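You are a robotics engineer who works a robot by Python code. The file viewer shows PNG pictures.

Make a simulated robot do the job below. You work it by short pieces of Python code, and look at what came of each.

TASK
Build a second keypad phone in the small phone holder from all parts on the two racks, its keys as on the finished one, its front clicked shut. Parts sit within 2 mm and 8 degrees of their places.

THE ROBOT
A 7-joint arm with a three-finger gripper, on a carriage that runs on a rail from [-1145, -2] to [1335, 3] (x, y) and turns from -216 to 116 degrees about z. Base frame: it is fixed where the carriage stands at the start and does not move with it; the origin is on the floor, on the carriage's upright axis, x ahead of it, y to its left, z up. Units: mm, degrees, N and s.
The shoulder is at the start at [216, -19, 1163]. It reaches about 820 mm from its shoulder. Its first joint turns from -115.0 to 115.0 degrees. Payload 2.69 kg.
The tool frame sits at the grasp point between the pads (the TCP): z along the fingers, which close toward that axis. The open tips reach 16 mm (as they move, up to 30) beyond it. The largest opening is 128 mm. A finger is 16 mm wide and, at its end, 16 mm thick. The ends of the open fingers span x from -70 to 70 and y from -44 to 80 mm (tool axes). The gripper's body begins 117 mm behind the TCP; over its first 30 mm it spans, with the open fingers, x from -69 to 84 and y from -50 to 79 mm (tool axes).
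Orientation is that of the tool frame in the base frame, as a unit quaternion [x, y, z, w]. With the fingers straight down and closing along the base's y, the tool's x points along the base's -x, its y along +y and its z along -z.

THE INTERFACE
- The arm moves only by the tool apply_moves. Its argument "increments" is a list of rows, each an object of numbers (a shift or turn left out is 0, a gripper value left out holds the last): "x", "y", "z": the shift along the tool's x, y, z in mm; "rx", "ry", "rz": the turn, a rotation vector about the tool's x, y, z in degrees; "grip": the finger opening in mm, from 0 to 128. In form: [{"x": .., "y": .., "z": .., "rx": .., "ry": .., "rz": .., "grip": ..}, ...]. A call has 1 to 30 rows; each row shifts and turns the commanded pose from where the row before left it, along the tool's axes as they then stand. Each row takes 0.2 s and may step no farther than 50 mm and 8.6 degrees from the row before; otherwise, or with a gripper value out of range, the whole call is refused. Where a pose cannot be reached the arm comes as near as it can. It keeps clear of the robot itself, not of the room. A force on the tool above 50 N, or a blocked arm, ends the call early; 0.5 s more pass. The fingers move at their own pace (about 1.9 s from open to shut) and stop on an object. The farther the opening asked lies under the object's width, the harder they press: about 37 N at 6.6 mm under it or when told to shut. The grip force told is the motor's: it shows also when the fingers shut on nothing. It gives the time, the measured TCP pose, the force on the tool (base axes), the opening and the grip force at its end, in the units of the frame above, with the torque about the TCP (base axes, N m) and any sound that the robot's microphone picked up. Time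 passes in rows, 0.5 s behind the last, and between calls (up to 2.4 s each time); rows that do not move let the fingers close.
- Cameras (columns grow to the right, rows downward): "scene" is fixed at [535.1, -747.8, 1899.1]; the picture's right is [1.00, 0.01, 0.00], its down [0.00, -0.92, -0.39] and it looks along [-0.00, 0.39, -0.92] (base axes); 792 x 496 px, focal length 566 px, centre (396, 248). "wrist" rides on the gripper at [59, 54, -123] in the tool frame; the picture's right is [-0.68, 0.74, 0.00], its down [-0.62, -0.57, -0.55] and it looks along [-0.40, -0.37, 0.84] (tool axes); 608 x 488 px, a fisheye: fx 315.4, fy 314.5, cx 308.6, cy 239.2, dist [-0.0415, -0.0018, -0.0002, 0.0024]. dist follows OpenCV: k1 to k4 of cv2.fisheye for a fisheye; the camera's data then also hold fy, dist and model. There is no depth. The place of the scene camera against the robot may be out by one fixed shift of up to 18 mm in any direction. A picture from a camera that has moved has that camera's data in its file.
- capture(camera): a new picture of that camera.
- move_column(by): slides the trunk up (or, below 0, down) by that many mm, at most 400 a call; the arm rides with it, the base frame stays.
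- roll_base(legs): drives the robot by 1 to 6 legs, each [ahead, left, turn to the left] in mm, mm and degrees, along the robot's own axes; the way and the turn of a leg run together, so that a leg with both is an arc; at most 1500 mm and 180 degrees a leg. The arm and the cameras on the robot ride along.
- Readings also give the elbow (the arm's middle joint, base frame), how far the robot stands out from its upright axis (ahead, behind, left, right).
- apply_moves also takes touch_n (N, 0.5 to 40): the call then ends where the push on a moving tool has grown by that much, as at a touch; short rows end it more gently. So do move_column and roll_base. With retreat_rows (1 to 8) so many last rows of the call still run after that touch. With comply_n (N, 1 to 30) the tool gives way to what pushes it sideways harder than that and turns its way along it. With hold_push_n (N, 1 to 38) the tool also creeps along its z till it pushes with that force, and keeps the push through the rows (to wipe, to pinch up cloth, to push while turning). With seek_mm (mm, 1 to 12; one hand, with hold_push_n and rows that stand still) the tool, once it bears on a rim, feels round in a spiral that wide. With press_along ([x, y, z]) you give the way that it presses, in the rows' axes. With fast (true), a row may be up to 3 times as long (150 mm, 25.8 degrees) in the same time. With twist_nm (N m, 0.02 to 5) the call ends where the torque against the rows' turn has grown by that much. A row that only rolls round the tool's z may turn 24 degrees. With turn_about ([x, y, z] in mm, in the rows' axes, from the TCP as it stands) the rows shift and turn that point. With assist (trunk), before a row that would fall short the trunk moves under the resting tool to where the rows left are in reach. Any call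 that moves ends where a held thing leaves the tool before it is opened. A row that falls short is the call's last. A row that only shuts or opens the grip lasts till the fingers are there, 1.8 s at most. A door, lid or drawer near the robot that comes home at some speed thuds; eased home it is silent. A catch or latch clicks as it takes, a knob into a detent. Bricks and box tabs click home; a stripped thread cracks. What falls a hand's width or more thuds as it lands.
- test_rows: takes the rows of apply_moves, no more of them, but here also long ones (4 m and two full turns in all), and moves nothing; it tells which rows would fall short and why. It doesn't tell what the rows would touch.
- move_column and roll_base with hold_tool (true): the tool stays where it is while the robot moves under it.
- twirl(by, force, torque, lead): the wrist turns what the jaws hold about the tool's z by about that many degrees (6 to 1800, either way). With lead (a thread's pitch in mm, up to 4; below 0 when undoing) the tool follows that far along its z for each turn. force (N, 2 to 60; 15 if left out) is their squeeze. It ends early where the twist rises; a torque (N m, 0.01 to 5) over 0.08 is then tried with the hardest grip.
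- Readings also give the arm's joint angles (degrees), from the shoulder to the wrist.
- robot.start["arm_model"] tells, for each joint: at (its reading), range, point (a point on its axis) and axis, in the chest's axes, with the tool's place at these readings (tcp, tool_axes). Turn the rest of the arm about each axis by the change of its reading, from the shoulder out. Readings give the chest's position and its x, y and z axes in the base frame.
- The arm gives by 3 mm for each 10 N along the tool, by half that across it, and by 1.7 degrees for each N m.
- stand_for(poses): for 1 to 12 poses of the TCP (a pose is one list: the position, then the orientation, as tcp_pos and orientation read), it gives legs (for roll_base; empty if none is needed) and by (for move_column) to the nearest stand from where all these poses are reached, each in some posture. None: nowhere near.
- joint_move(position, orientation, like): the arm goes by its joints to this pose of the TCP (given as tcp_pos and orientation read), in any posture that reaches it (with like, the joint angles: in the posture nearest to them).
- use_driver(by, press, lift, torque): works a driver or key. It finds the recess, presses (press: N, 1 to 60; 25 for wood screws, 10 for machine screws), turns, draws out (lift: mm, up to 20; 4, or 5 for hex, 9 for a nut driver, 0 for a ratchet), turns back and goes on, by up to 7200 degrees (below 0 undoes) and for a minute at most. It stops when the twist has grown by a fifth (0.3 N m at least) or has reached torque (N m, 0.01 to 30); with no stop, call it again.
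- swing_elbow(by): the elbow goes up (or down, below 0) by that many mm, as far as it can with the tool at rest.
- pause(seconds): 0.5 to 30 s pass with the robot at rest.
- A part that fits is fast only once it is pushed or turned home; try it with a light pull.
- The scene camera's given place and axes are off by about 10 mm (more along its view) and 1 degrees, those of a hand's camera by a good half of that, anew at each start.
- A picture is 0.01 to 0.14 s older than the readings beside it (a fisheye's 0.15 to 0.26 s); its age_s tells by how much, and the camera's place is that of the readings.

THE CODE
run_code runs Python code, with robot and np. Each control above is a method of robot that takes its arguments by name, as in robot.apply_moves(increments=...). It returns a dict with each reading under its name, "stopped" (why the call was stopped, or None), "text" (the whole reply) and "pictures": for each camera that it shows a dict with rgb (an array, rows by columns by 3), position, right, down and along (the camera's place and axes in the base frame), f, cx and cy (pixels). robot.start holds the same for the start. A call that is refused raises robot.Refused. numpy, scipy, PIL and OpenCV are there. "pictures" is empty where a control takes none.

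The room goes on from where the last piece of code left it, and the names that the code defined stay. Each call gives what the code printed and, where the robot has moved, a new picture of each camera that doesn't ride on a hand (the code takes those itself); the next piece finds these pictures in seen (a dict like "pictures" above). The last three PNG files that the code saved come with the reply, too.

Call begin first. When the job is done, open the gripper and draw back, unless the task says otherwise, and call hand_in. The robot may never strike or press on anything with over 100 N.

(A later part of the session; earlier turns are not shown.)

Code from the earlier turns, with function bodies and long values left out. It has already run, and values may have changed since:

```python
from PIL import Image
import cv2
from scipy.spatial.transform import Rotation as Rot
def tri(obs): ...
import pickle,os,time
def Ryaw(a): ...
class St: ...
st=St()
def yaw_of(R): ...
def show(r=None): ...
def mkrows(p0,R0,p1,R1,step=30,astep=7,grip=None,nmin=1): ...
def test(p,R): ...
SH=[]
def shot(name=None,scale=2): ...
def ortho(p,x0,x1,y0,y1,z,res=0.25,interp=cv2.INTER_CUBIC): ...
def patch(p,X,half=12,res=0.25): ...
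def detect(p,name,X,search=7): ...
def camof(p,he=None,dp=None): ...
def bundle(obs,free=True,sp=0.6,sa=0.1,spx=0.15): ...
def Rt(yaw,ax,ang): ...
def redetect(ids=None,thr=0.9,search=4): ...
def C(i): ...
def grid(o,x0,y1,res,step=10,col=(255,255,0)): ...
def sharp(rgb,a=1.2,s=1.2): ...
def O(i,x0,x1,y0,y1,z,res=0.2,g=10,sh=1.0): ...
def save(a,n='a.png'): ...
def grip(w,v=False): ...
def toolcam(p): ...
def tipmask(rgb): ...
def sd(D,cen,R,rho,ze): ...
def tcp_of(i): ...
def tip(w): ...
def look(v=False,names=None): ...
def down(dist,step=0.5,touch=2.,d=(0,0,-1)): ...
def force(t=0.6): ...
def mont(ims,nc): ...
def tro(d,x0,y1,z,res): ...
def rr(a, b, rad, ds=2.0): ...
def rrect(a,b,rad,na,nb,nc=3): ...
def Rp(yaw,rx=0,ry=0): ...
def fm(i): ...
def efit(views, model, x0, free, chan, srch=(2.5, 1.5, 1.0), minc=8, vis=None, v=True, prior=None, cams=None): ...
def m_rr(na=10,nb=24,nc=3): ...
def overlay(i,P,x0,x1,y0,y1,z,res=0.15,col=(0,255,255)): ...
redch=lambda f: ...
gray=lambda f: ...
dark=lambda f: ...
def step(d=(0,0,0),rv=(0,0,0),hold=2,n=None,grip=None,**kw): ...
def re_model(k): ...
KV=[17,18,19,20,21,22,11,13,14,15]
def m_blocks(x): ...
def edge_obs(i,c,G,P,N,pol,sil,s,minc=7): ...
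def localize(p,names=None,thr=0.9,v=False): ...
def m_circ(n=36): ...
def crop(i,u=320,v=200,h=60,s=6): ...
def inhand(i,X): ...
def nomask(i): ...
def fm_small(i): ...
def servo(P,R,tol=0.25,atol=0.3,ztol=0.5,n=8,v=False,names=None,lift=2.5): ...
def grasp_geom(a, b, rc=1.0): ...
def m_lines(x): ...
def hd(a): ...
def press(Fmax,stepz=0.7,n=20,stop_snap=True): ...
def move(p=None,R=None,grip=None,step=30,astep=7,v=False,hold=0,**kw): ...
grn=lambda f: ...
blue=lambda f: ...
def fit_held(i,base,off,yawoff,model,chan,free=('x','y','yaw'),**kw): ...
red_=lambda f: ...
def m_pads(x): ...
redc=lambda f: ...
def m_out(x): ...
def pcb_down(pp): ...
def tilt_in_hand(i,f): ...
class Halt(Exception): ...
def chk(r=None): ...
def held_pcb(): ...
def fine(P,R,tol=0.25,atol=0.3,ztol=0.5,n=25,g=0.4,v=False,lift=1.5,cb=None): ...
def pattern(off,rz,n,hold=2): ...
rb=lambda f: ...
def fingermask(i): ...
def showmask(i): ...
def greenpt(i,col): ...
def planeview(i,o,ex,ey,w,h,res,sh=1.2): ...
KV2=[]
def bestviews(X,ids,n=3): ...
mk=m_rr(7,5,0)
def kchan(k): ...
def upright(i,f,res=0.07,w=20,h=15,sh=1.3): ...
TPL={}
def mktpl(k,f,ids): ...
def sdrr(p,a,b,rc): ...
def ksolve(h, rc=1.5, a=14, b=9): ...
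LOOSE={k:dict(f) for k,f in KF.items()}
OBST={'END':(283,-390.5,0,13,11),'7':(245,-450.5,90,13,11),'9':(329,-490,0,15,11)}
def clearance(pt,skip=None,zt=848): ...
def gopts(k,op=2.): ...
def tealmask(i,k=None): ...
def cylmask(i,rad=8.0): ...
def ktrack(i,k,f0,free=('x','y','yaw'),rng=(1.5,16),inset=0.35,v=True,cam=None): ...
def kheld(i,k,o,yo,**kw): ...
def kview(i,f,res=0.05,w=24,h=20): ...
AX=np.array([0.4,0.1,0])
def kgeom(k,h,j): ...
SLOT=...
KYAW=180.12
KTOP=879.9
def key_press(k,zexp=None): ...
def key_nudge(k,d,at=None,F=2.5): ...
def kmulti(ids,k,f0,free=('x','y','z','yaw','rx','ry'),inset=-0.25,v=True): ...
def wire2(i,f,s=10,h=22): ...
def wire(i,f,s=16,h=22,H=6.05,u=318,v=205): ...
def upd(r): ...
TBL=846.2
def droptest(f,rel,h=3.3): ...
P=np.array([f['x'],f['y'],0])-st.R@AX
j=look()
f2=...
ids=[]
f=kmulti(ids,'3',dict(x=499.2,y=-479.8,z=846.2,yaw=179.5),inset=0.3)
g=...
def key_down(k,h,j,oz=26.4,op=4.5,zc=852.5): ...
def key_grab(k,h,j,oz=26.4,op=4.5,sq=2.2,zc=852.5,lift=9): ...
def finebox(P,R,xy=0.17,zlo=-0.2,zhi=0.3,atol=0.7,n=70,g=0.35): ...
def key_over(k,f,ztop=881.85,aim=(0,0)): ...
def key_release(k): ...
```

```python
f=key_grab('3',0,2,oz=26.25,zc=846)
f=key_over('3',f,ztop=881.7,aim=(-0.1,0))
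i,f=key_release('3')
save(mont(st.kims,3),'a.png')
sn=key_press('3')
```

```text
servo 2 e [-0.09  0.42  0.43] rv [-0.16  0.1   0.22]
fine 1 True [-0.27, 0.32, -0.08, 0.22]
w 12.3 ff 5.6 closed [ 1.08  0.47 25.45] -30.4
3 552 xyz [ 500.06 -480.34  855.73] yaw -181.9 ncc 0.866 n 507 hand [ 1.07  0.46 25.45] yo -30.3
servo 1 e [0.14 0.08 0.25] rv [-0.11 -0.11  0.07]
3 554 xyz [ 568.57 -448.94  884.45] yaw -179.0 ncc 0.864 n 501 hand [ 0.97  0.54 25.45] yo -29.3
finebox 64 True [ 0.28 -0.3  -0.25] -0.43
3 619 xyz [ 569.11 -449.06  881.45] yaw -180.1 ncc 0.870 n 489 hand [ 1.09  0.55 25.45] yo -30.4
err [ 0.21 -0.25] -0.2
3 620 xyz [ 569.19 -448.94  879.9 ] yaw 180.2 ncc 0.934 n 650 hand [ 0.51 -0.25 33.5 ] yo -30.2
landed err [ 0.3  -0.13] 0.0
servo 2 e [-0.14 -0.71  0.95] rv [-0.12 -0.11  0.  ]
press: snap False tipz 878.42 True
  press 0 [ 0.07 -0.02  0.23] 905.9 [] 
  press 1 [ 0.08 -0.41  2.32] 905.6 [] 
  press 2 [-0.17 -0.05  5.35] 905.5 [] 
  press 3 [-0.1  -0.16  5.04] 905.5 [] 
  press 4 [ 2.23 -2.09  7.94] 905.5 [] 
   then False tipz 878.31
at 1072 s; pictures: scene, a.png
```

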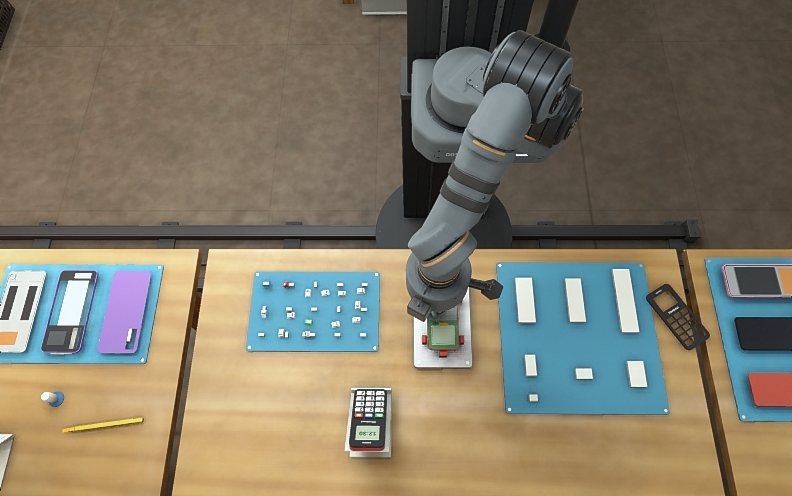

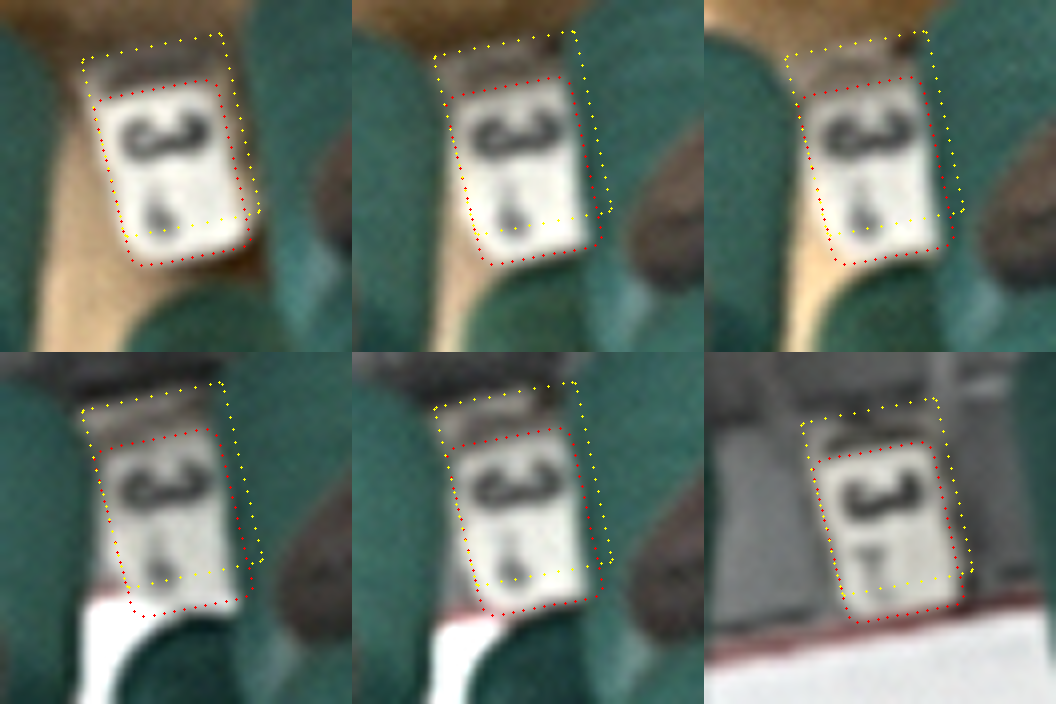

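```python
grip(70);ids=[]
for yaw in (-150,-60,-250): move((575,-445,912),yaw,hold=3);ids.append(look())
f=kmulti(ids,'3',dict(x=569,y=-448.8,z=879.5,yaw=180),free=('x','y','z','yaw'),inset=0.3)
g=efit(ids,mk,dict(f,a=13.6,b=8.75,r=1.5,rx=0,ry=0),['x','y','z','yaw'],gray,srch=(1.,0.8,0.6),minc=5,vis=lambda d:np.abs(d)>0.12)
save(mont([wire2(j,f) for j in ids]+[O(j,555,583.16,-463,-434.84,875.0,0.064,g=5)[:440,:440] for j in ids],3),'a.png')
E=[]
for j in range(555,620):
    P,R=tcp_of(j);E.append(np.r_[P,yaw_of(R),SH[j]['q']])
E=np.array(E);print((E[:40]-np.median(E,0)).round(2))
```

```text
3 {'x': 568.92, 'y': -448.82, 'z': 879.74, 'yaw': 178.88, 'rx': 0.0, 'ry': 0.0, 'ncc': 0.95}
{'rx': 0.0, 'ry': 0.0, 'x': 568.92, 'y': -448.81, 'z': 879.76, 'yaw': 178.03, 'ncc': 0.95, 'a': 13.6, 'b': 8.75, 'r': 1.5, '_n': 48.0, '_mad': 0.16}
[[-0.04 -0.05  2.51 -0.01 -0.4   0.5  -0.2  -0.4  -0.1   0.6  -0.3 ]
 [-0.13  0.58 -0.02  0.02 -0.5   0.6   0.2  -0.3   0.    0.1  -0.1 ]
 [-0.07  0.67  0.4  -0.   -0.5   0.6   0.1  -0.3   0.    0.2  -0.1 ]
 [ 0.02  0.74  0.46  0.01 -0.5   0.6   0.1  -0.3   0.    0.2  -0.1 ]
 [-0.11  0.63 -0.03  0.01 -0.4   0.6   0.1  -0.2   0.    0.1  -0.1 ]
 [ 0.03 -0.46 -0.01  0.   -0.4   0.4   0.2  -0.4   0.    0.2   0.  ]
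 [ 0.32 -0.25  0.02  0.02 -0.3   0.4   0.2  -0.4   0.    0.1  -0.1 ]
 [-0.06 -0.23 -0.04 -0.   -0.3   0.4   0.2  -0.4   0.    0.1  -0.1 ]
 [ 0.79  0.86 -0.21 -0.02 -0.5   0.5   0.1  -0.1   0.    0.    0.  ]
 [-0.08 -0.2  -0.05  0.03 -0.3   0.4   0.2  -0.3   0.    0.1   0.  ]
 [ 0.04 -0.02  0.39  0.02 -0.3   0.3   0.1  -0.3   0.    0.2  -0.1 ]
 [ 0.   -0.06 -0.79 -0.03 -0.3   0.4   0.2  -0.3   0.    0.    0.  ]
 [ 0.21 -0.05  0.44  0.03 -0.3   0.3   0.1  -0.3   0.    0.2   0.  ]
 [ 0.12  0.   -0.65 -0.01 -0.3   0.3   0.2  -0.2   0.    0.    0.  ]
 [-0.74  1.13  0.51  0.01 -0.2   0.4   0.   -0.1   0.    0.1  -0.2 ]
 [ 0.26 -0.09 -0.58 -0.03 -0.3   0.3   0.2  -0.2   0.    0.    0.1 ]
 [-0.29 -0.12  0.12  0.   -0.1   0.2   0.1  -0.2   0.    0.1  -0.1 ]
 [-0.38  0.04  0.16 -0.   -0.1   0.2   0.1  -0.2   0.    0.1  -0.1 ]
 [ 0.8   0.06  0.19  0.01 -0.2   0.2   0.   -0.2   0.    0.1   0.1 ]
 [ 0.7  -0.04  0.21  0.01 -0.2   0.2   0.   -0.2   0.    0.1   0.1 ]
 [ 0.83  0.08  0.32 -0.01 -0.2   0.2   0.   -0.1   0.    0.1   0.1 ]
 [-0.17  0.08 -0.77  0.   -0.1   0.2   0.2  -0.1   0.1  -0.1   0.  ]
 [-0.44 -0.11  0.25  0.01 -0.1   0.1   0.   -0.2   0.    0.1  -0.1 ]
 [-0.35  0.04  0.35 -0.   -0.1   0.1   0.   -0.2   0.    0.1  -0.1 ]
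 [ 0.72  1.02 -0.33 -0.01 -0.3   0.3   0.    0.1   0.1  -0.1   0.  ]
 [ 0.63  0.89 -0.16  0.   -0.2   0.3   0.    0.1   0.1  -0.1   0.  ]
 [-0.02 -0.16 -0.74 -0.03 -0.1   0.1   0.2  -0.1   0.1  -0.1   0.1 ]
 [ 0.15 -0.09 -0.7   0.   -0.1   0.1   0.2  -0.1   0.1  -0.1   0.1 ]
 [ 1.16 -0.36 -0.17 -0.   -0.1   0.    0.1   0.    0.   -0.1   0.2 ]
 [ 0.1  -0.32 -0.19 -0.    0.    0.    0.1  -0.1   0.    0.    0.  ]
 [ 0.15  0.87  0.28  0.01  0.    0.1  -0.1   0.1   0.    0.    0.  ]
 [ 0.11  0.72  0.4   0.02  0.    0.1  -0.1   0.1   0.    0.    0.  ]
 [ 0.04  0.69  0.36 -0.02  0.    0.1  -0.1   0.1   0.    0.    0.  ]
 [ 0.05  0.66  0.44 -0.01  0.    0.1  -0.1   0.1   0.    0.    0.  ]
 [-0.1  -0.54 -0.09  0.02  0.1  -0.1   0.1  -0.1   0.    0.    0.  ]
 [-0.12 -0.51 -0.04  0.02  0.1  -0.1   0.1  -0.1   0.    0.    0.  ]
 [-0.05  0.49 -0.17  0.    0.1   0.    0.    0.1   0.1  -0.1   0.  ]
 [-0.06  0.53 -0.04 -0.    0.1   0.   -0.1   0.1   0.1  -0.1   0.  ]
 [-0.25 -0.06 -0.01 -0.01  0.1  -0.1   0.    0.    0.    0.    0.  ]
 [-0.13 -0.11  0.05  0.01  0.1  -0.1   0.    0.    0.    0.    0.  ]]
at 1084 s; pictures: scene, a.png
```

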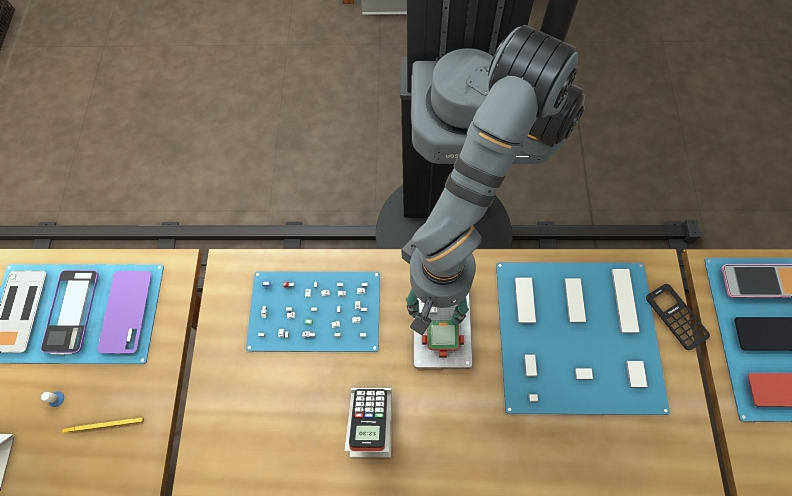

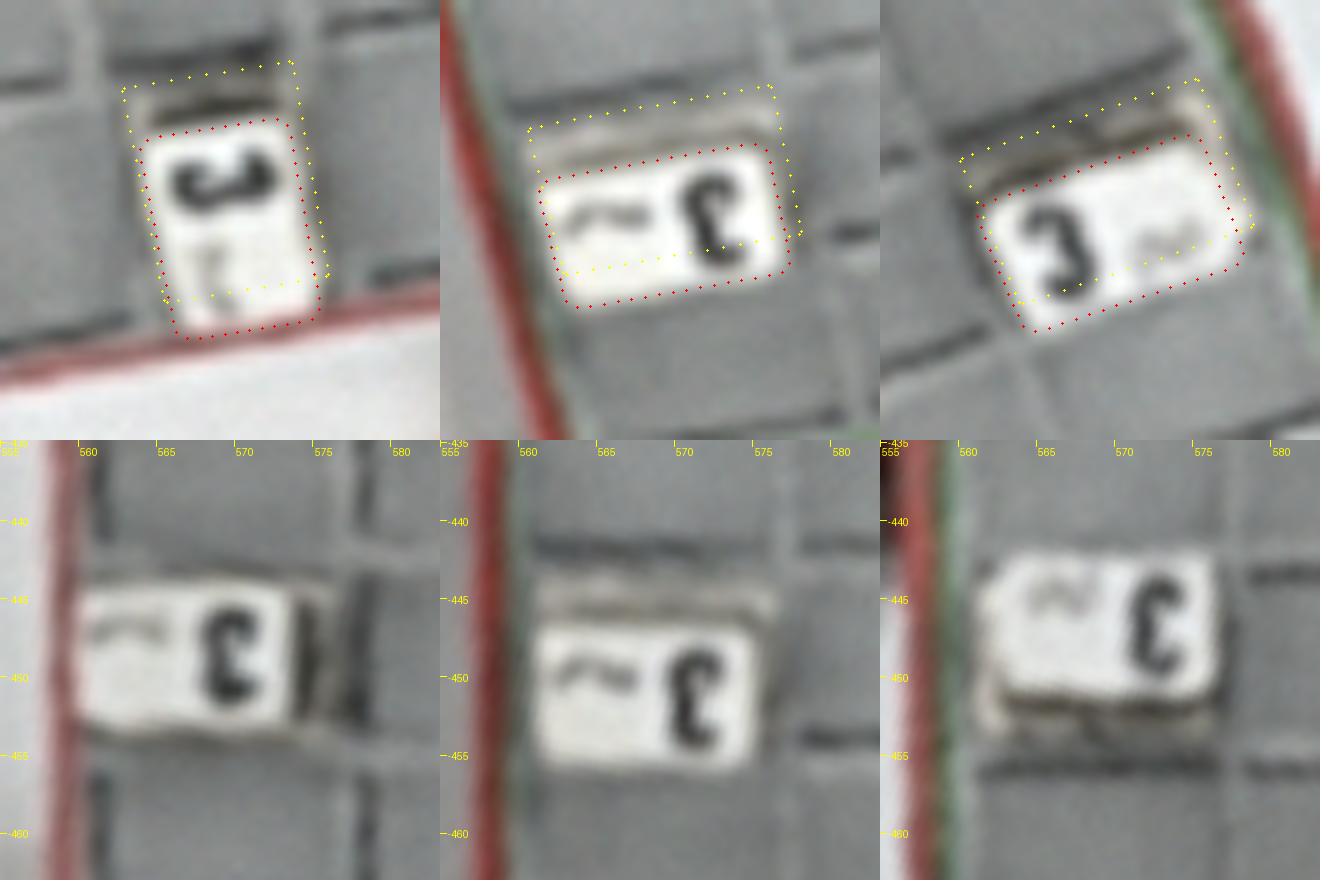

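```python
KTOP=879.75;TBL=846.5
def key_grab(k,h,j,oz=26.1,op=4.5,sq=1.7,zc=852.5,lift=9,win=(25.8,26.4)):
    i0,w=key_down(k,h,j,oz,op,zc)
    for tr in range(6):
        f0=ktrack(i0,k,LOOSE[k],rng=(1,4),v=False)
        st.gcmd=w-sq;grip(st.gcmd);force(0.6);i1=look()
        f1=ktrack(i1,k,f0,v=False)
        st.kims=[wire(i0,f0,s=8),wire(i1,f1,s=8)]
        print('w',st.w,'ff',st.r['finger_force'],'closed',f1['o'],'%.1f'%f1['yo'],'ncc %.2f'%f1['ncc'])
        if st.r['finger_force']>2 and win[0]<f1['o'][2]<win[1]: break
        if tr==5: raise Halt('no grip')
        grip(w+op);force(0.5);i=look();g=ktrack(i,k,f1,rng=(1,4),v=False);LOOSE[k].update(x=g['x'],y=g['y'],yaw=g['yaw']%360)
        cw,psi,_=kgeom(k,h,j)
        i0=fine((cw[0],cw[1],LOOSE[k]['z']+oz),psi,tol=0.6,ztol=0.2,atol=1.5,n=40,lift=1.2)
    step((0,0,lift),n=int(lift/1.5));chk();i2=look();f2=kheld(i2,k,f1['o'],f1['yo'],rng=(1,8))
    st.kims.append(wire(i2,f2,s=8))
    if st.r['finger_force']<1.5 or f2['ncc']<0.6 or np.linalg.norm(f2['o']-f1['o'])>0.4: raise Halt('grip?')
    return f2
def droptest(k,f,rel,h,psi):
    o,yo=f['o'],f['yo']
    servo((497,-480,TBL+h+o[2]),psi,tol=1.5,ztol=0.4,atol=2,n=4)
    force(0.5);i=look();f=kheld(i,k,o,yo,rng=(0.5,4),v=False);w0=st.w;ff=st.r['finger_force']
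    grip(st.gcmd+rel);force(0.5);grip(19);force(0.5);j=look();g=ktrack(j,k,dict(f,z=TBL),rng=(1.5,8),v=False)
    print('DROP rel',rel,'w',w0,'ff',ff,'h %.1f'%(f['z']-TBL),'drift',np.array([g['x']-f['x'],g['y']-f['y']]),'dyaw %.1f'%(g['yaw']-f['yaw']),'ncc %.2f'%g['ncc'])
    LOOSE[k]=dict(x=g['x'],y=g['y'],z=TBL,yaw=g['yaw']%360)
t0=time.time()
f=key_grab('1',270,2)
save(np.hstack(st.kims),'a.png')
move((st.p[0],st.p[1],890),step=6);chk();move((497,-480,890),120,step=15);chk();move((497,-480,878),step=6);chk()
droptest('1',f,3.6,2.8,120)
for rep in range(3):
    f=key_grab('1',270,2,zc=846,lift=4.5);droptest('1',f,3.6,2.8,120)
print(time.time()-t0)
```

```text
servo 2 e [ 0.1  -0.56 -0.27] rv [0.18 0.22 0.05]
fine 15 True [-0.11, -0.06, -0.16, 0.06]
w 13.3 ff 7.2 closed [-1.67 -1.31 26.3 ] 61.8 ncc 0.89
1 649 xyz [ 383.71 -468.91  860.1 ] yaw 194.2 ncc 0.919 n 404 hand [-1.54 -1.35 26.3 ] yo 62.4
servo 1 e [0.27 0.86 0.12] rv [-0.04 -0.05  0.14]
DROP rel 3.6 w 13.3 ff 7.8 h 2.2 drift [-0.11 -2.23] dyaw -1.3 ncc 0.84
servo 1 e [-0.15 -0.29 -0.41] rv [-0.18 -0.02  0.02]
fine 6 True [0.02, 0.19, -0.02, 0.02]
w 12.8 ff 6.5 closed [-1.53 -1.57 25.92] 67.9 ncc 0.87
1 664 xyz [ 497.88 -480.74  850.12] yaw 189.4 ncc 0.881 n 400 hand [-1.53 -1.58 25.92] yo 68.0
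servo 2 e [-0.6  -0.25 -0.28] rv [-0.02 -0.06 -0.37]
DROP rel 3.6 w 12.8 ff 6.8 h 3.1 drift [-0.15 -1.23] dyaw -3.2 ncc 0.82
servo 2 e [-0.02 -0.79 -0.02] rv [-0.01 -0.06  0.05]
fine 2 True [0.22, 0.07, -0.03, 0.05]
w 13.3 ff 5.5 closed [-1.73 -1.09 26.3 ] 58.4 ncc 0.90
1 677 xyz [ 497.86 -478.62  851.38] yaw 183.7 ncc 0.899 n 398 hand [-1.62 -1.03 26.3 ] yo 58.2
servo 1 e [ 0.31 -0.38  0.14] rv [-0.06 -0.01  0.03]
DROP rel 3.6 w 13.3 ff 4.9 h 2.8 drift [ 0.22 -0.99] dyaw -0.8 ncc 0.75
servo 1 e [0.19 0.35 0.01] rv [ 0.07 -0.1  -0.51]
fine 2 True [-0.27, 0.12, -0.14, -0.56]
w 13.3 ff 7.3 closed [-1.63 -1.38 26.01] 61.4 ncc 0.88
1 688 xyz [ 497.17 -477.5   851.57] yaw 179.3 ncc 0.886 n 404 hand [-1.6  -1.36 26.01] yo 62.0
servo 1 e [ 0.02  0.32 -0.17] rv [-0.01 -0.06 -0.09]
DROP rel 3.6 w 13.3 ff 7.0 h 3.0 drift [-0.08 -1.13] dyaw -1.2 ncc 0.77
146.58676838874817
at 1157 s; pictures: scene, a.png
```

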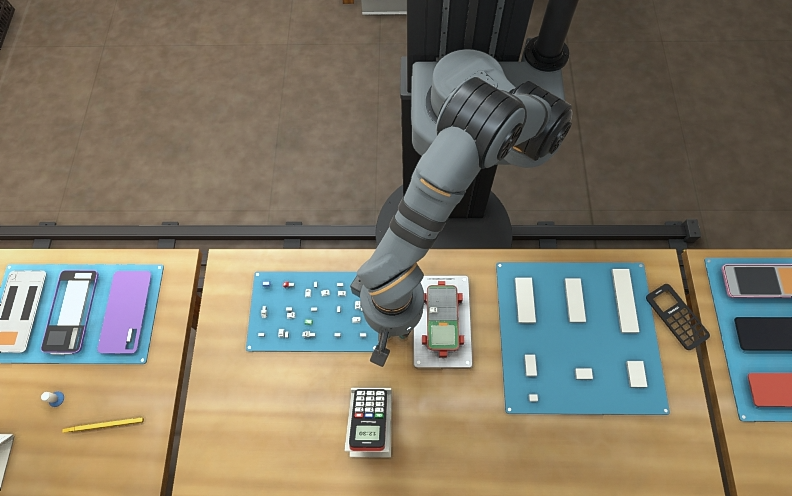

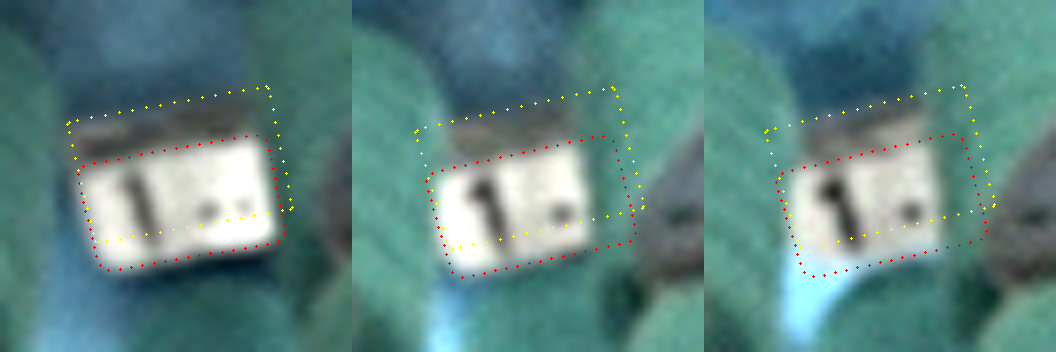

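```python
import types
names=[n for n,v in globals().items() if isinstance(v,types.FunctionType)]
print(names)
show()
print(LOOSE); print(OBST); print(SLOT)
```

```text
['ray', 'onz', 'proj', 'tri', 'Ryaw', 'upd', 'yaw_of', 'show', 'mkrows', 'move', 'test', 'shot', 'ortho', 'least_squares', 'patch', 'detect', 'camof', 'bundle', 'Rt', 'redetect', 'C', 'grid', 'sharp', 'O', 'save', 'grip', 'toolcam', 'tipmask', 'sd', 'localize', 'tcp_of', 'tip', 'look', 'down', 'force', 'mont', 'tro', 'rr', 'rrect', 'Rp', 'fingermask', 'fm', 'efit', 'm_rr', 'overlay', 'redch', 'gray', 'dark', 'step', 'servo', 're_model', 'm_blocks', 'edge_obs', 'm_circ', 'crop', 'inhand', 'nomask', 'fm_small', 'grasp_geom', 'm_lines', 'hd', 'press', 'grn', 'blue', 'fit_held', 'red_', 'm_pads', 'redc', 'm_out', 'pcb_down', 'tilt_in_hand', 'chk', 'held_pcb', 'fine', 'pattern', 'rb', 'showmask', 'greenpt', 'planeview', 'bestviews', 'mk', 'kchan', 'upright', 'mktpl', 'sdrr', 'fsolve', 'ksolve', 'clearance', 'gopts', 'kgeom', 'key_down', 'tealmask', 'cylmask', 'ktrack', 'kheld', 'kview', 'wire', 'key_grab', 'key_over', 'key_release', 'key_press', 'key_nudge', 'kmulti', 'wire2', '_apply', 'droptest', 'finebox']
t 1157.4 p [ 498.5 -481.9  875.2] yaw 120.2 z [-0.001, 0.003, -1.0] w 18.9 ff 0.1 F [-0.1, -0.3, 0.7] q [-40.3, 77.8, 35.8, 100.3, -13.8, 51.2, 98.8] stop None
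   > mean force: [0.08, 0.16, 0.12]
{'MENU': {'x': np.float64(244.7795714838628), 'y': np.float64(-390.2247295160433), 'z': 858.5, 'yaw': np.float64(177.79846756643755), 'a': 13.6, 'b': 8.75, 'r': 1.5, '_n': 50, '_mad': 0.1013276353091328}, '6': {'x': np.float64(326.4465211106446), 'y': np.float64(-406.80175926286694), 'z': 850.6, 'yaw': np.float64(271.3712775053453), 'a': 13.6, 'b': 8.75, 'r': 1.5, '_n': 100, '_mad': 0.1251602220111785}, '#': {'x': np.float64(360.3329774293707), 'y': np.float64(-406.03825764580887), 'z': 850.6, 'yaw': np.float64(190.7498432009119), 'a': 13.6, 'b': 8.75, 'r': 1.5, '_n': 138, '_mad': 0.07978910534836103}, '5': {'x': np.float64(392.4403033001451), 'y': np.float64(-407.2291174951941), 'z': 850.6, 'yaw': np.float64(178.97625721360563), 'a': 13.6, 'b': 8.75, 'r': 1.5, '_n': 156, '_mad': 0.08088162040272451}, '2': {'x': np.float64(429.5817692508565), 'y': np.float64(-401.5024999911513), 'z': 850.6, 'yaw': np.float64(185.7890630694715), 'a': 13.6, 'b': 8.75, 'r': 1.5, '_n': 128, '_mad': 0.11565746561862511}, '8': {'x': np.float64(296.9916981574635), 'y': np.float64(-451.7259807266559), 'z': 850.6, 'yaw': np.float64(189.9517160561504), 'a': 13.6, 'b': 8.75, 'r': 1.5, '_n': 187, '_mad': 0.07934340459888745}, 'CALL': {'x': np.float64(331.88474882653225), 'y': np.float64(-464.6121832550296), 'z': 850.6, 'yaw': np.float64(175.33074818306642), 'a': 13.6, 'b': 8.75, 'r': 1.5, '_n': 99, '_mad': 0.1546257357217371}, '4': {'x': np.float64(424.35496242362353), 'y': np.float64(-430.6000237902226), 'z': 850.6, 'yaw': np.float64(89.96716346359848), 'a': 13.6, 'b': 8.75, 'r': 1.5, '_n': 144, '_mad': 0.09322617915582754}, '*': {'x': np.float64(422.7332560846026), 'y': np.float64(-459.79445714805394), 'z': 850.6, 'yaw': np.float64(183.0082108897552), 'a': 13.6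, 'b': 8.75, 'r': 1.5, '_n': 149, '_mad': 0.110674219668212}, '1': {'x': np.float64(497.2561286531836), 'y': np.float64(-479.18998725977923), 'z': 846.5, 'yaw': np.float64(180.27245122883787)}, '0': {'x': np.float64(281.4043462201114), 'y': np.float64(-486.83630390535586), 'z': 850.6, 'yaw': np.float64(91.65887127751323), 'a': 13.6, 'b': 8.75, 'r': 1.5, '_n': 168, '_mad': 0.10144377031426899}}
{'END': (283, -390.5, 0, 13, 11), '7': (245, -450.5, 90, 13, 11), '9': (329, -490, 0, 15, 11)}
{'CALL': array([ 602.92, -461.23,    0.  ]), 'MENU': array([ 585.92, -461.27,    0.  ]), 'END': array([ 568.92, -461.31,    0.  ]), '1': array([ 602.9 , -448.73,    0.  ]), '2': array([ 585.9 , -448.77,    0.  ]), '3': array([ 568.9 , -448.81,    0.  ]), '4': array([ 602.87, -436.23,    0.  ]), '5': array([ 585.87, -436.27,    0.  ]), '6': array([ 568.87, -436.31,    0.  ]), '7': array([ 602.84, -423.73,    0.  ]), '8': array([ 585.84, -423.77,    0.  ]), '9': array([ 568.84, -423.81,    0.  ]), '*': array([ 602.82, -411.23,    0.  ]), '0': array([ 585.82, -411.27,    0.  ]), '#': array([ 568.82, -411.31,    0.  ])}
at 1157 s; pictures: none, as the robot has not moved
```

```python
s=robot.capture(camera='scene')['pictures']['scene']
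Image.fromarray(s['rgb']).resize((1584,992),Image.BICUBIC).save('a.png')
i=look()
Image.fromarray(SH[i]['rgb']).resize((1216,976),Image.BICUBIC).save('b.png')
print(st.vp,i,KV,KV2)
ims=[cv2.resize(np.clip(TPL[k],0,255).astype(np.uint8),(300,225)) for k in TPL]
save(mont(ims,4),'c.png');print(list(TPL))
```

```text
[ 497.07 -480.2   875.65] 693 [17, 18, 19, 20, 21, 22, 11, 13, 14, 15] [327, 328, 329, 330, 331, 332, 333, 334, 335, 336, 337, 338]
['MENU', '6', '#', '5', '2', '8', 'CALL', '4', '*', '1', '0', '3']
at 1157 s; pictures: a.png, b.png, c.png
```

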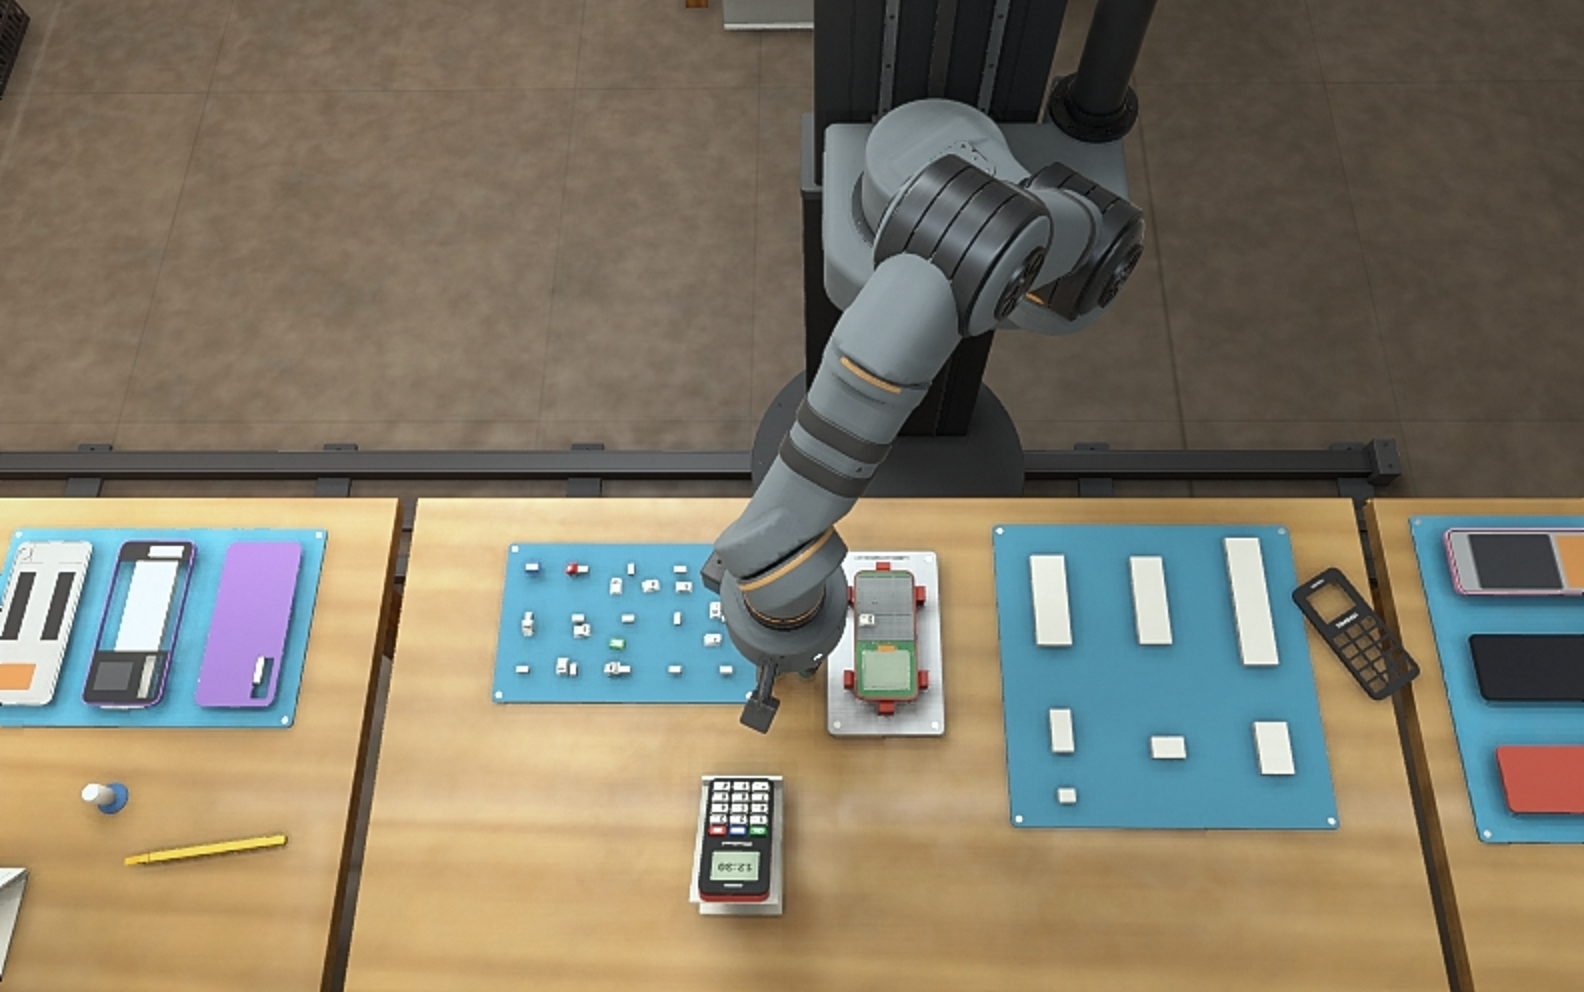

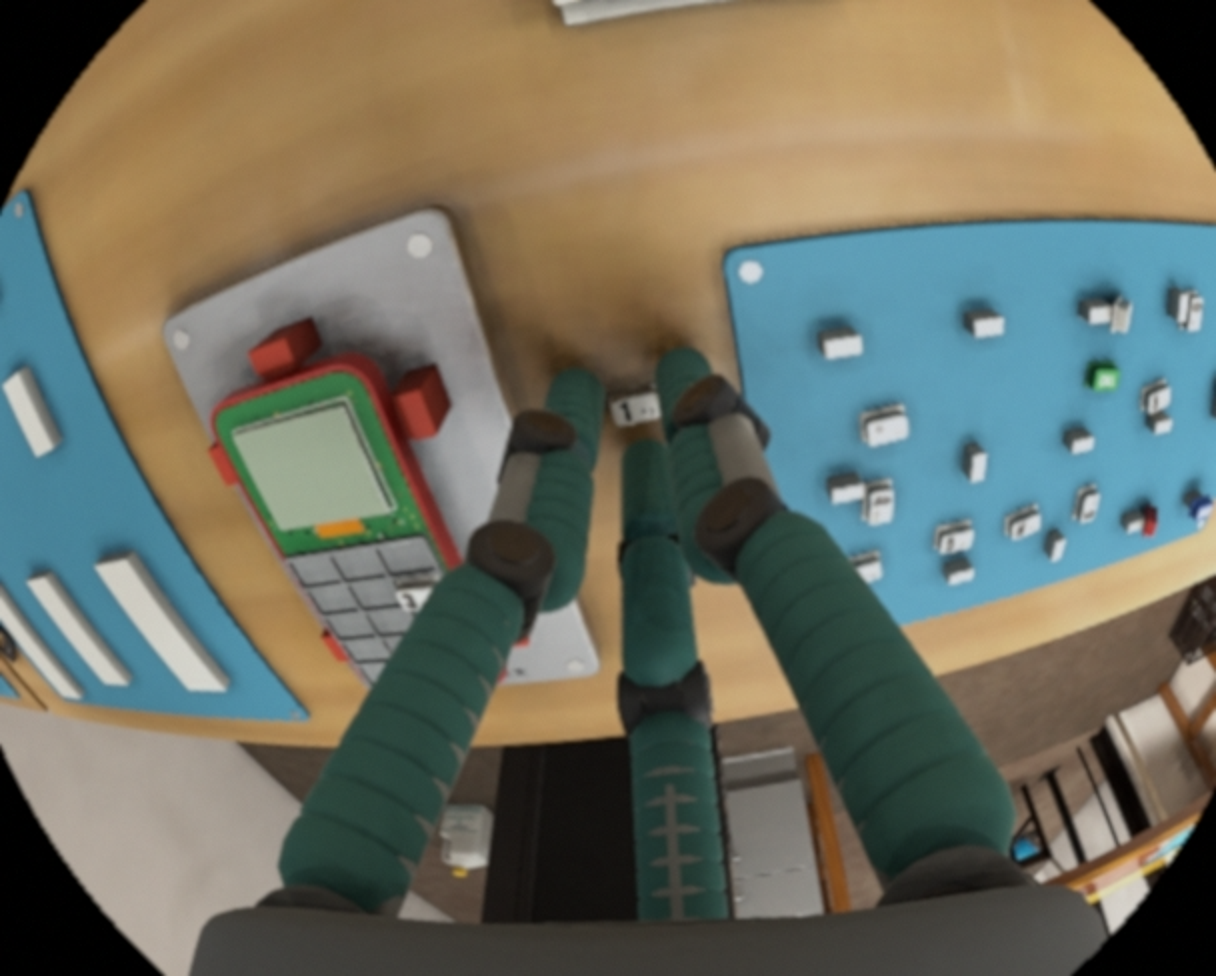

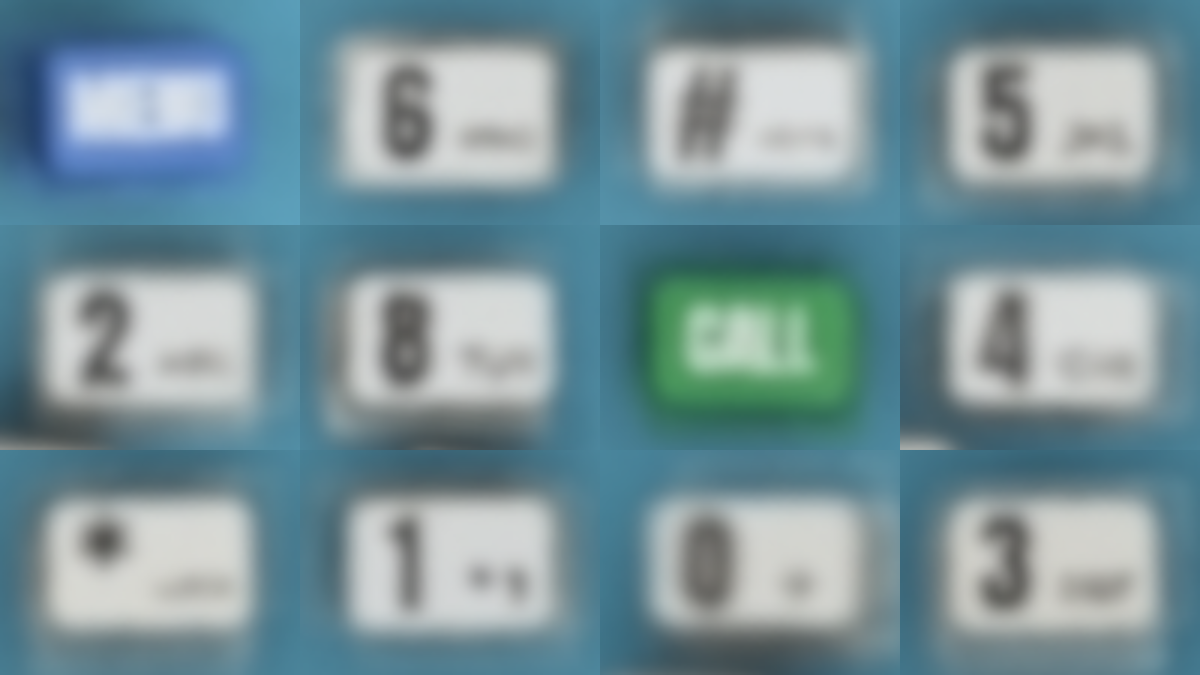

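```python
def key_release(k,rel=3.3):
    grip(st.gcmd+rel);force(0.6);i=look();st.irel=i
    step((0,0,7),n=5);chk();grip(26);force(0.5);i=look()
    f=ktrack(i,k,dict(x=SLOT[k][0],y=SLOT[k][1],z=KTOP,yaw=KYAW),rng=(1.5,8));e=np.array([f['x'],f['y']])-SLOT[k][:2];print('landed err',e,'%.1f'%((f['yaw']-KYAW+180)%360-180))
    st.kims.append(wire2(i,f,s=8))
    LOOSE.pop(k,None)
    return i,f
print(ksolve(0),ksolve(180))
f=key_grab('1',0,2,oz=26.1,op=4.5,sq=1.5,zc=846)
print(f['o'],f['yo'],st.w,st.r['finger_force'])
save(mont(st.kims,3))
```

```text
(np.float64(12.733134033487769), array([0.63, 0.  ])) (np.float64(12.733134033487765), array([-0.63, -0.  ]))
servo 2 e [-0.35 -0.2  -0.53] rv [-0.15  0.12 -0.35]
fine 3 True [-0.18, 0.44, -0.03, -0.42]
w 12.5 ff 3.2 closed [ 0.97  0.15 26.14] -29.8 ncc 0.83
1 702 xyz [ 497.58 -479.25  854.99] yaw -178.6 ncc 0.813 n 520 hand [ 0.93  0.18 26.14] yo -29.3
[ 0.93  0.18 26.14] -29.280459323524326 12.5 4.2
at 1170 s; pictures: scene, a.png
```

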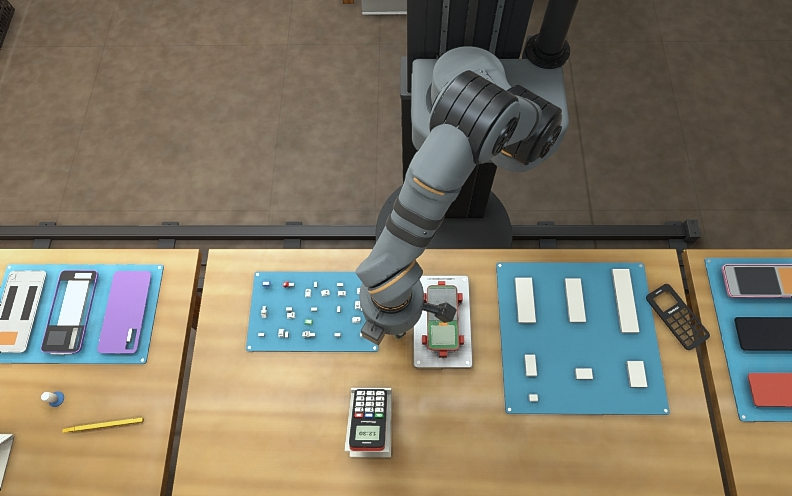

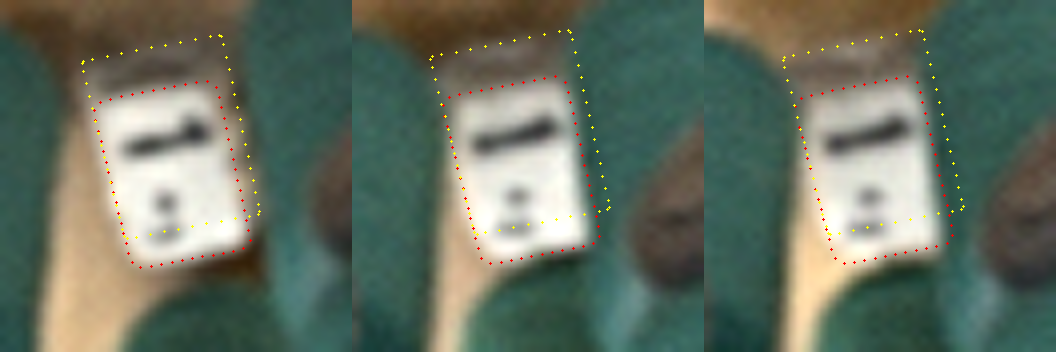

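```python
st.kims=[]
f=key_over('1',f,ztop=881.6,aim=(-0.1,0))
i,g=key_release('1')
save(mont(st.kims,3))
save(O(i,555,620,-475,-400,879.75,0.08),'b.png')
```

```text
servo 1 e [-0.27 -0.2  -0.57] rv [ 0.02 -0.01  0.21]
1 704 xyz [ 603.11 -448.55  885.17] yaw -181.2 ncc 0.900 n 522 hand [ 0.97  0.21 26.14] yo -30.4
finebox 14 True [-0.13  0.1  -0.15] 0.30
1 719 xyz [ 602.75 -448.7   881.45] yaw -181.0 ncc 0.911 n 522 hand [ 0.99  0.26 26.14] yo -30.7
err [-0.14  0.04] -1.1
1 721 xyz [ 602.96 -448.91  879.75] yaw 179.9 ncc 0.966 n 650 hand [ 1.11  0.45 34.85] yo -29.8
landed err [ 0.06 -0.17] -0.3
at 1192 s; pictures: scene, a.png, b.png
```

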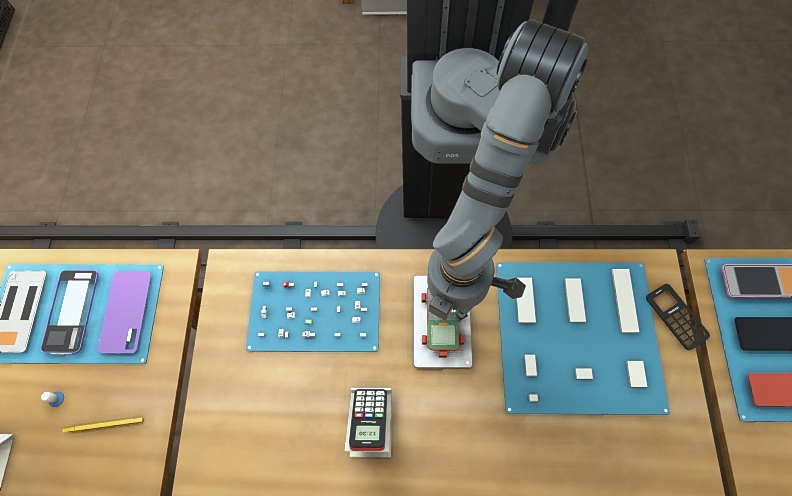

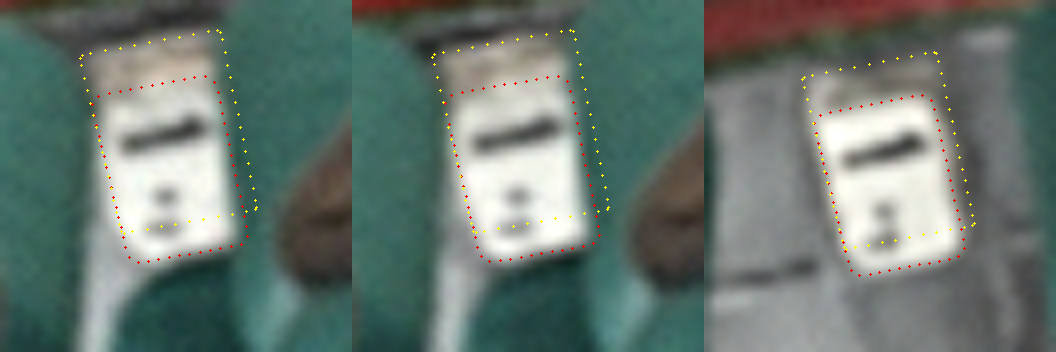

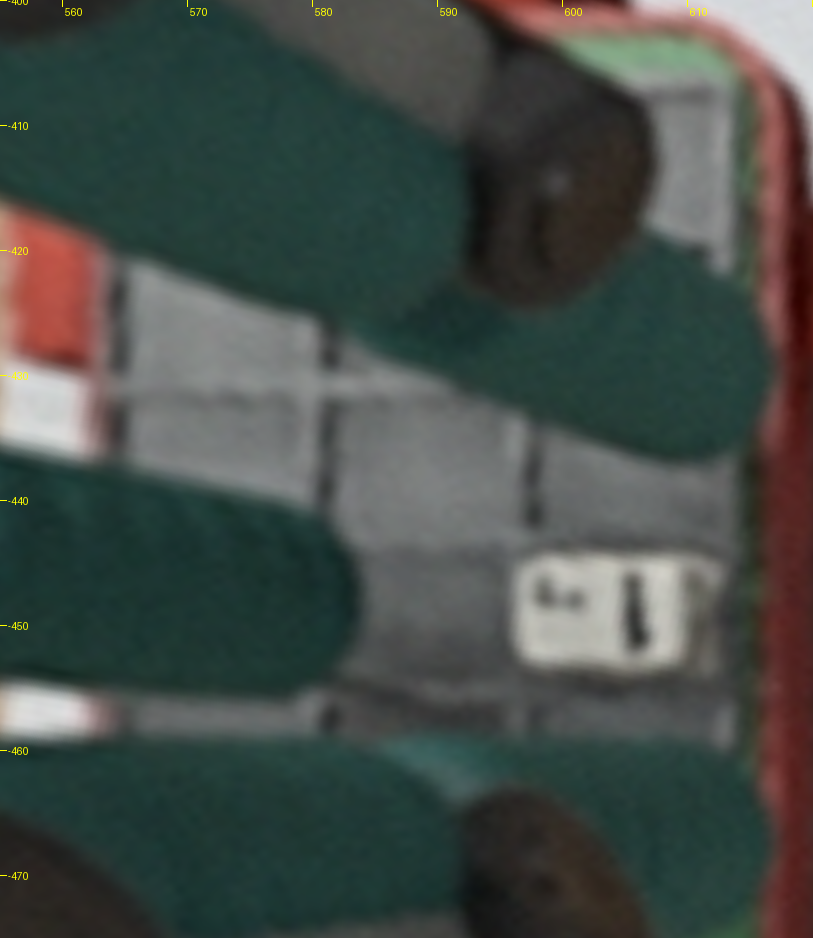

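```python
PLACED={'3':1,'1':1}
def has_nb(k,h):
    w,c=ksolve(h);cw=SLOT[k][:2]+Rp(KYAW)[:2,:2]@c
    return [q for q in PLACED if q!=k and min(sdrr(cw+hd(KYAW+h+120*j)[:2]*(w/2+9)-SLOT[q][:2],13.6,8.75,1.5) for j in range(3))<8]
def key_put(k,f,h,aim=0.12):
    nb=has_nb(k,h)
    ztop=max(881.6,908.15-f['o'][2]) if nb else 881.6
    print('neighbours',nb,'ztop',ztop)
    a=hd(KYAW+h)[:2]*aim
    f=key_over(k,f,ztop=ztop,aim=a)
    i,g=key_release(k);PLACED[k]=g
    return i,g
print({k:gopts(k) for k in LOOSE})
print([ (j['range']) for j in robot.start['arm_model']['joints']] if 'joints' in robot.start['arm_model'] else robot.start['arm_model'])
print(st.q)
f=key_grab('#',0,2,oz=26.1,op=4.5,sq=1.5)
save(mont(st.kims,3))
```

```text
{'MENU': {90: np.float64(9.7), 270: np.float64(10.6), 0: np.float64(17.3), 180: np.float64(6.7)}, '6': {90: np.float64(2.2), 270: np.float64(-6.7), 0: np.float64(-5.3), 180: np.float64(3.6)}, '#': {90: np.float64(-5.6), 270: np.float64(0.9), 0: np.float64(4.2), 180: np.float64(-1.8)}, '5': {90: np.float64(-2.9), 270: np.float64(-8.9), 0: np.float64(-3.2), 180: np.float64(-8.7)}, '2': {90: np.float64(-9.3), 270: np.float64(-5.3), 0: np.float64(-9.1), 180: np.float64(-1.2)}, '8': {90: np.float64(-3.7), 270: np.float64(-10.0), 0: np.float64(-5.4), 180: np.float64(-9.2)}, 'CALL': {90: np.float64(-2.6), 270: np.float64(-1.1), 0: np.float64(-2.4), 180: np.float64(-1.6)}, '4': {90: np.float64(-8.2), 270: np.float64(-1.4), 0: np.float64(-8.9), 180: np.float64(-1.0)}, '*': {90: np.float64(-2.6), 270: np.float64(-0.6), 0: np.float64(-5.6), 180: np.float64(1.7)}, '0': {90: np.float64(-5.1), 270: np.float64(-9.8), 0: np.float64(-10.0), 180: np.float64(-3.2)}}
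{'at': [7.1, -3.77, 21.99, 80.6, -27.57, 92.47, -30.9], 'range': [[-112.0, 112.0], [-135.0, 135.0], [-18.0, 155.0], [2.0, 147.0], [-164.0, 164.0], [-164.0, 164.0], [-172.0, 172.0]], 'point': [[60.0, 0.0, -100.0], [215.8, -19.4, -20.0], [215.8, -19.4, 0.0], [355.7, -27.5, 253.2], [436.0, -32.2, 271.2], [590.4, -41.2, 236.6], [590.4, -41.2, 166.6]], 'axis': [[0.0, 0.0, -1.0], [0.0, 0.0, -1.0], [0.0581, 0.9983, 0.0], [0.0581, 0.9983, 0.0], [0.9743, -0.0567, -0.2179], [0.4447, 0.743, -0.5001], [0.0, 0.0001, -1.0]], 'slides': [False, False, False, False, False, False, False], 'tcp': [590.4, -41.2, -43.4], 'tool_axes': [[-1.0, 0.0001, 0.0], [0.0001, 1.0, 0.0001], [0.0, 0.0001, -1.0]]}
[-44.   70.1  19.8 119.4 -12.4  47.4  21.5]
servo 2 e [ 0.21  0.76 -0.66] rv [-0.04 -0.24 -0.07]
fine 5 True [-0.07, 0.52, 0.1, -0.07]
w 12.5 ff 3.8 closed [ 1.1   0.36 25.92] -28.0 ncc 0.88
# 732 xyz [ 360.86 -405.14  858.56] yaw -167.2 ncc 0.896 n 518 hand [ 1.15  0.29 25.92] yo -28.0
at 1206 s; pictures: scene, a.png
```

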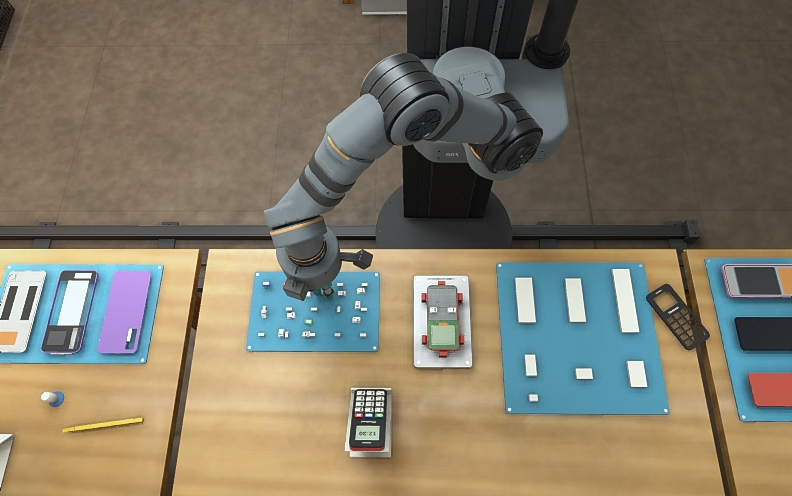

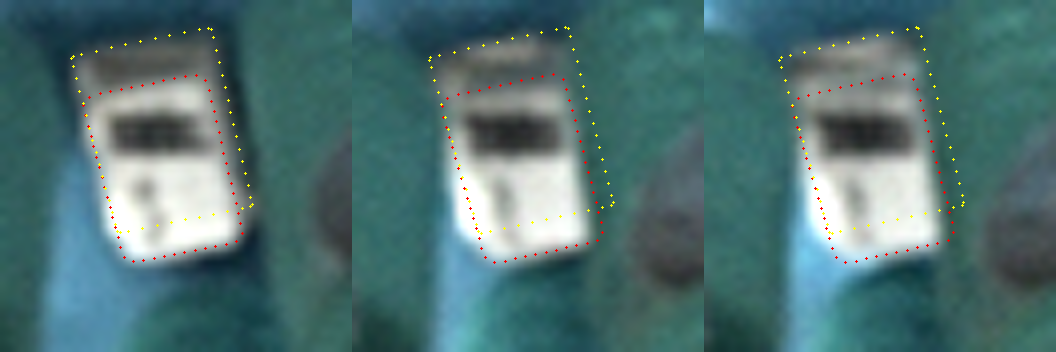

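```python
st.kims=[]
i,g=key_put('#',f,0)
save(mont(st.kims,3))
```

```text
neighbours [] ztop 881.6
servo 2 e [ 0.75 -0.4  -0.6 ] rv [0.07 0.33 0.04]
# 735 xyz [ 568.06 -410.98  885.21] yaw -180.9 ncc 0.885 n 519 hand [ 1.1   0.31 25.92] yo -29.0
finebox 39 True [ 0.01 -0.18  0.23] 0.05
# 775 xyz [ 568.82 -411.39  881.83] yaw -182.3 ncc 0.914 n 529 hand [ 1.22  0.19 25.92] yo -30.9
err [ 0.   -0.08] -2.5
# 777 xyz [ 569.07 -411.44  879.75] yaw 179.3 ncc 0.955 n 650 hand [ 0.45  0.17 35.21] yo -29.2
landed err [ 0.25 -0.13] -0.8
at 1255 s; pictures: scene, a.png
```

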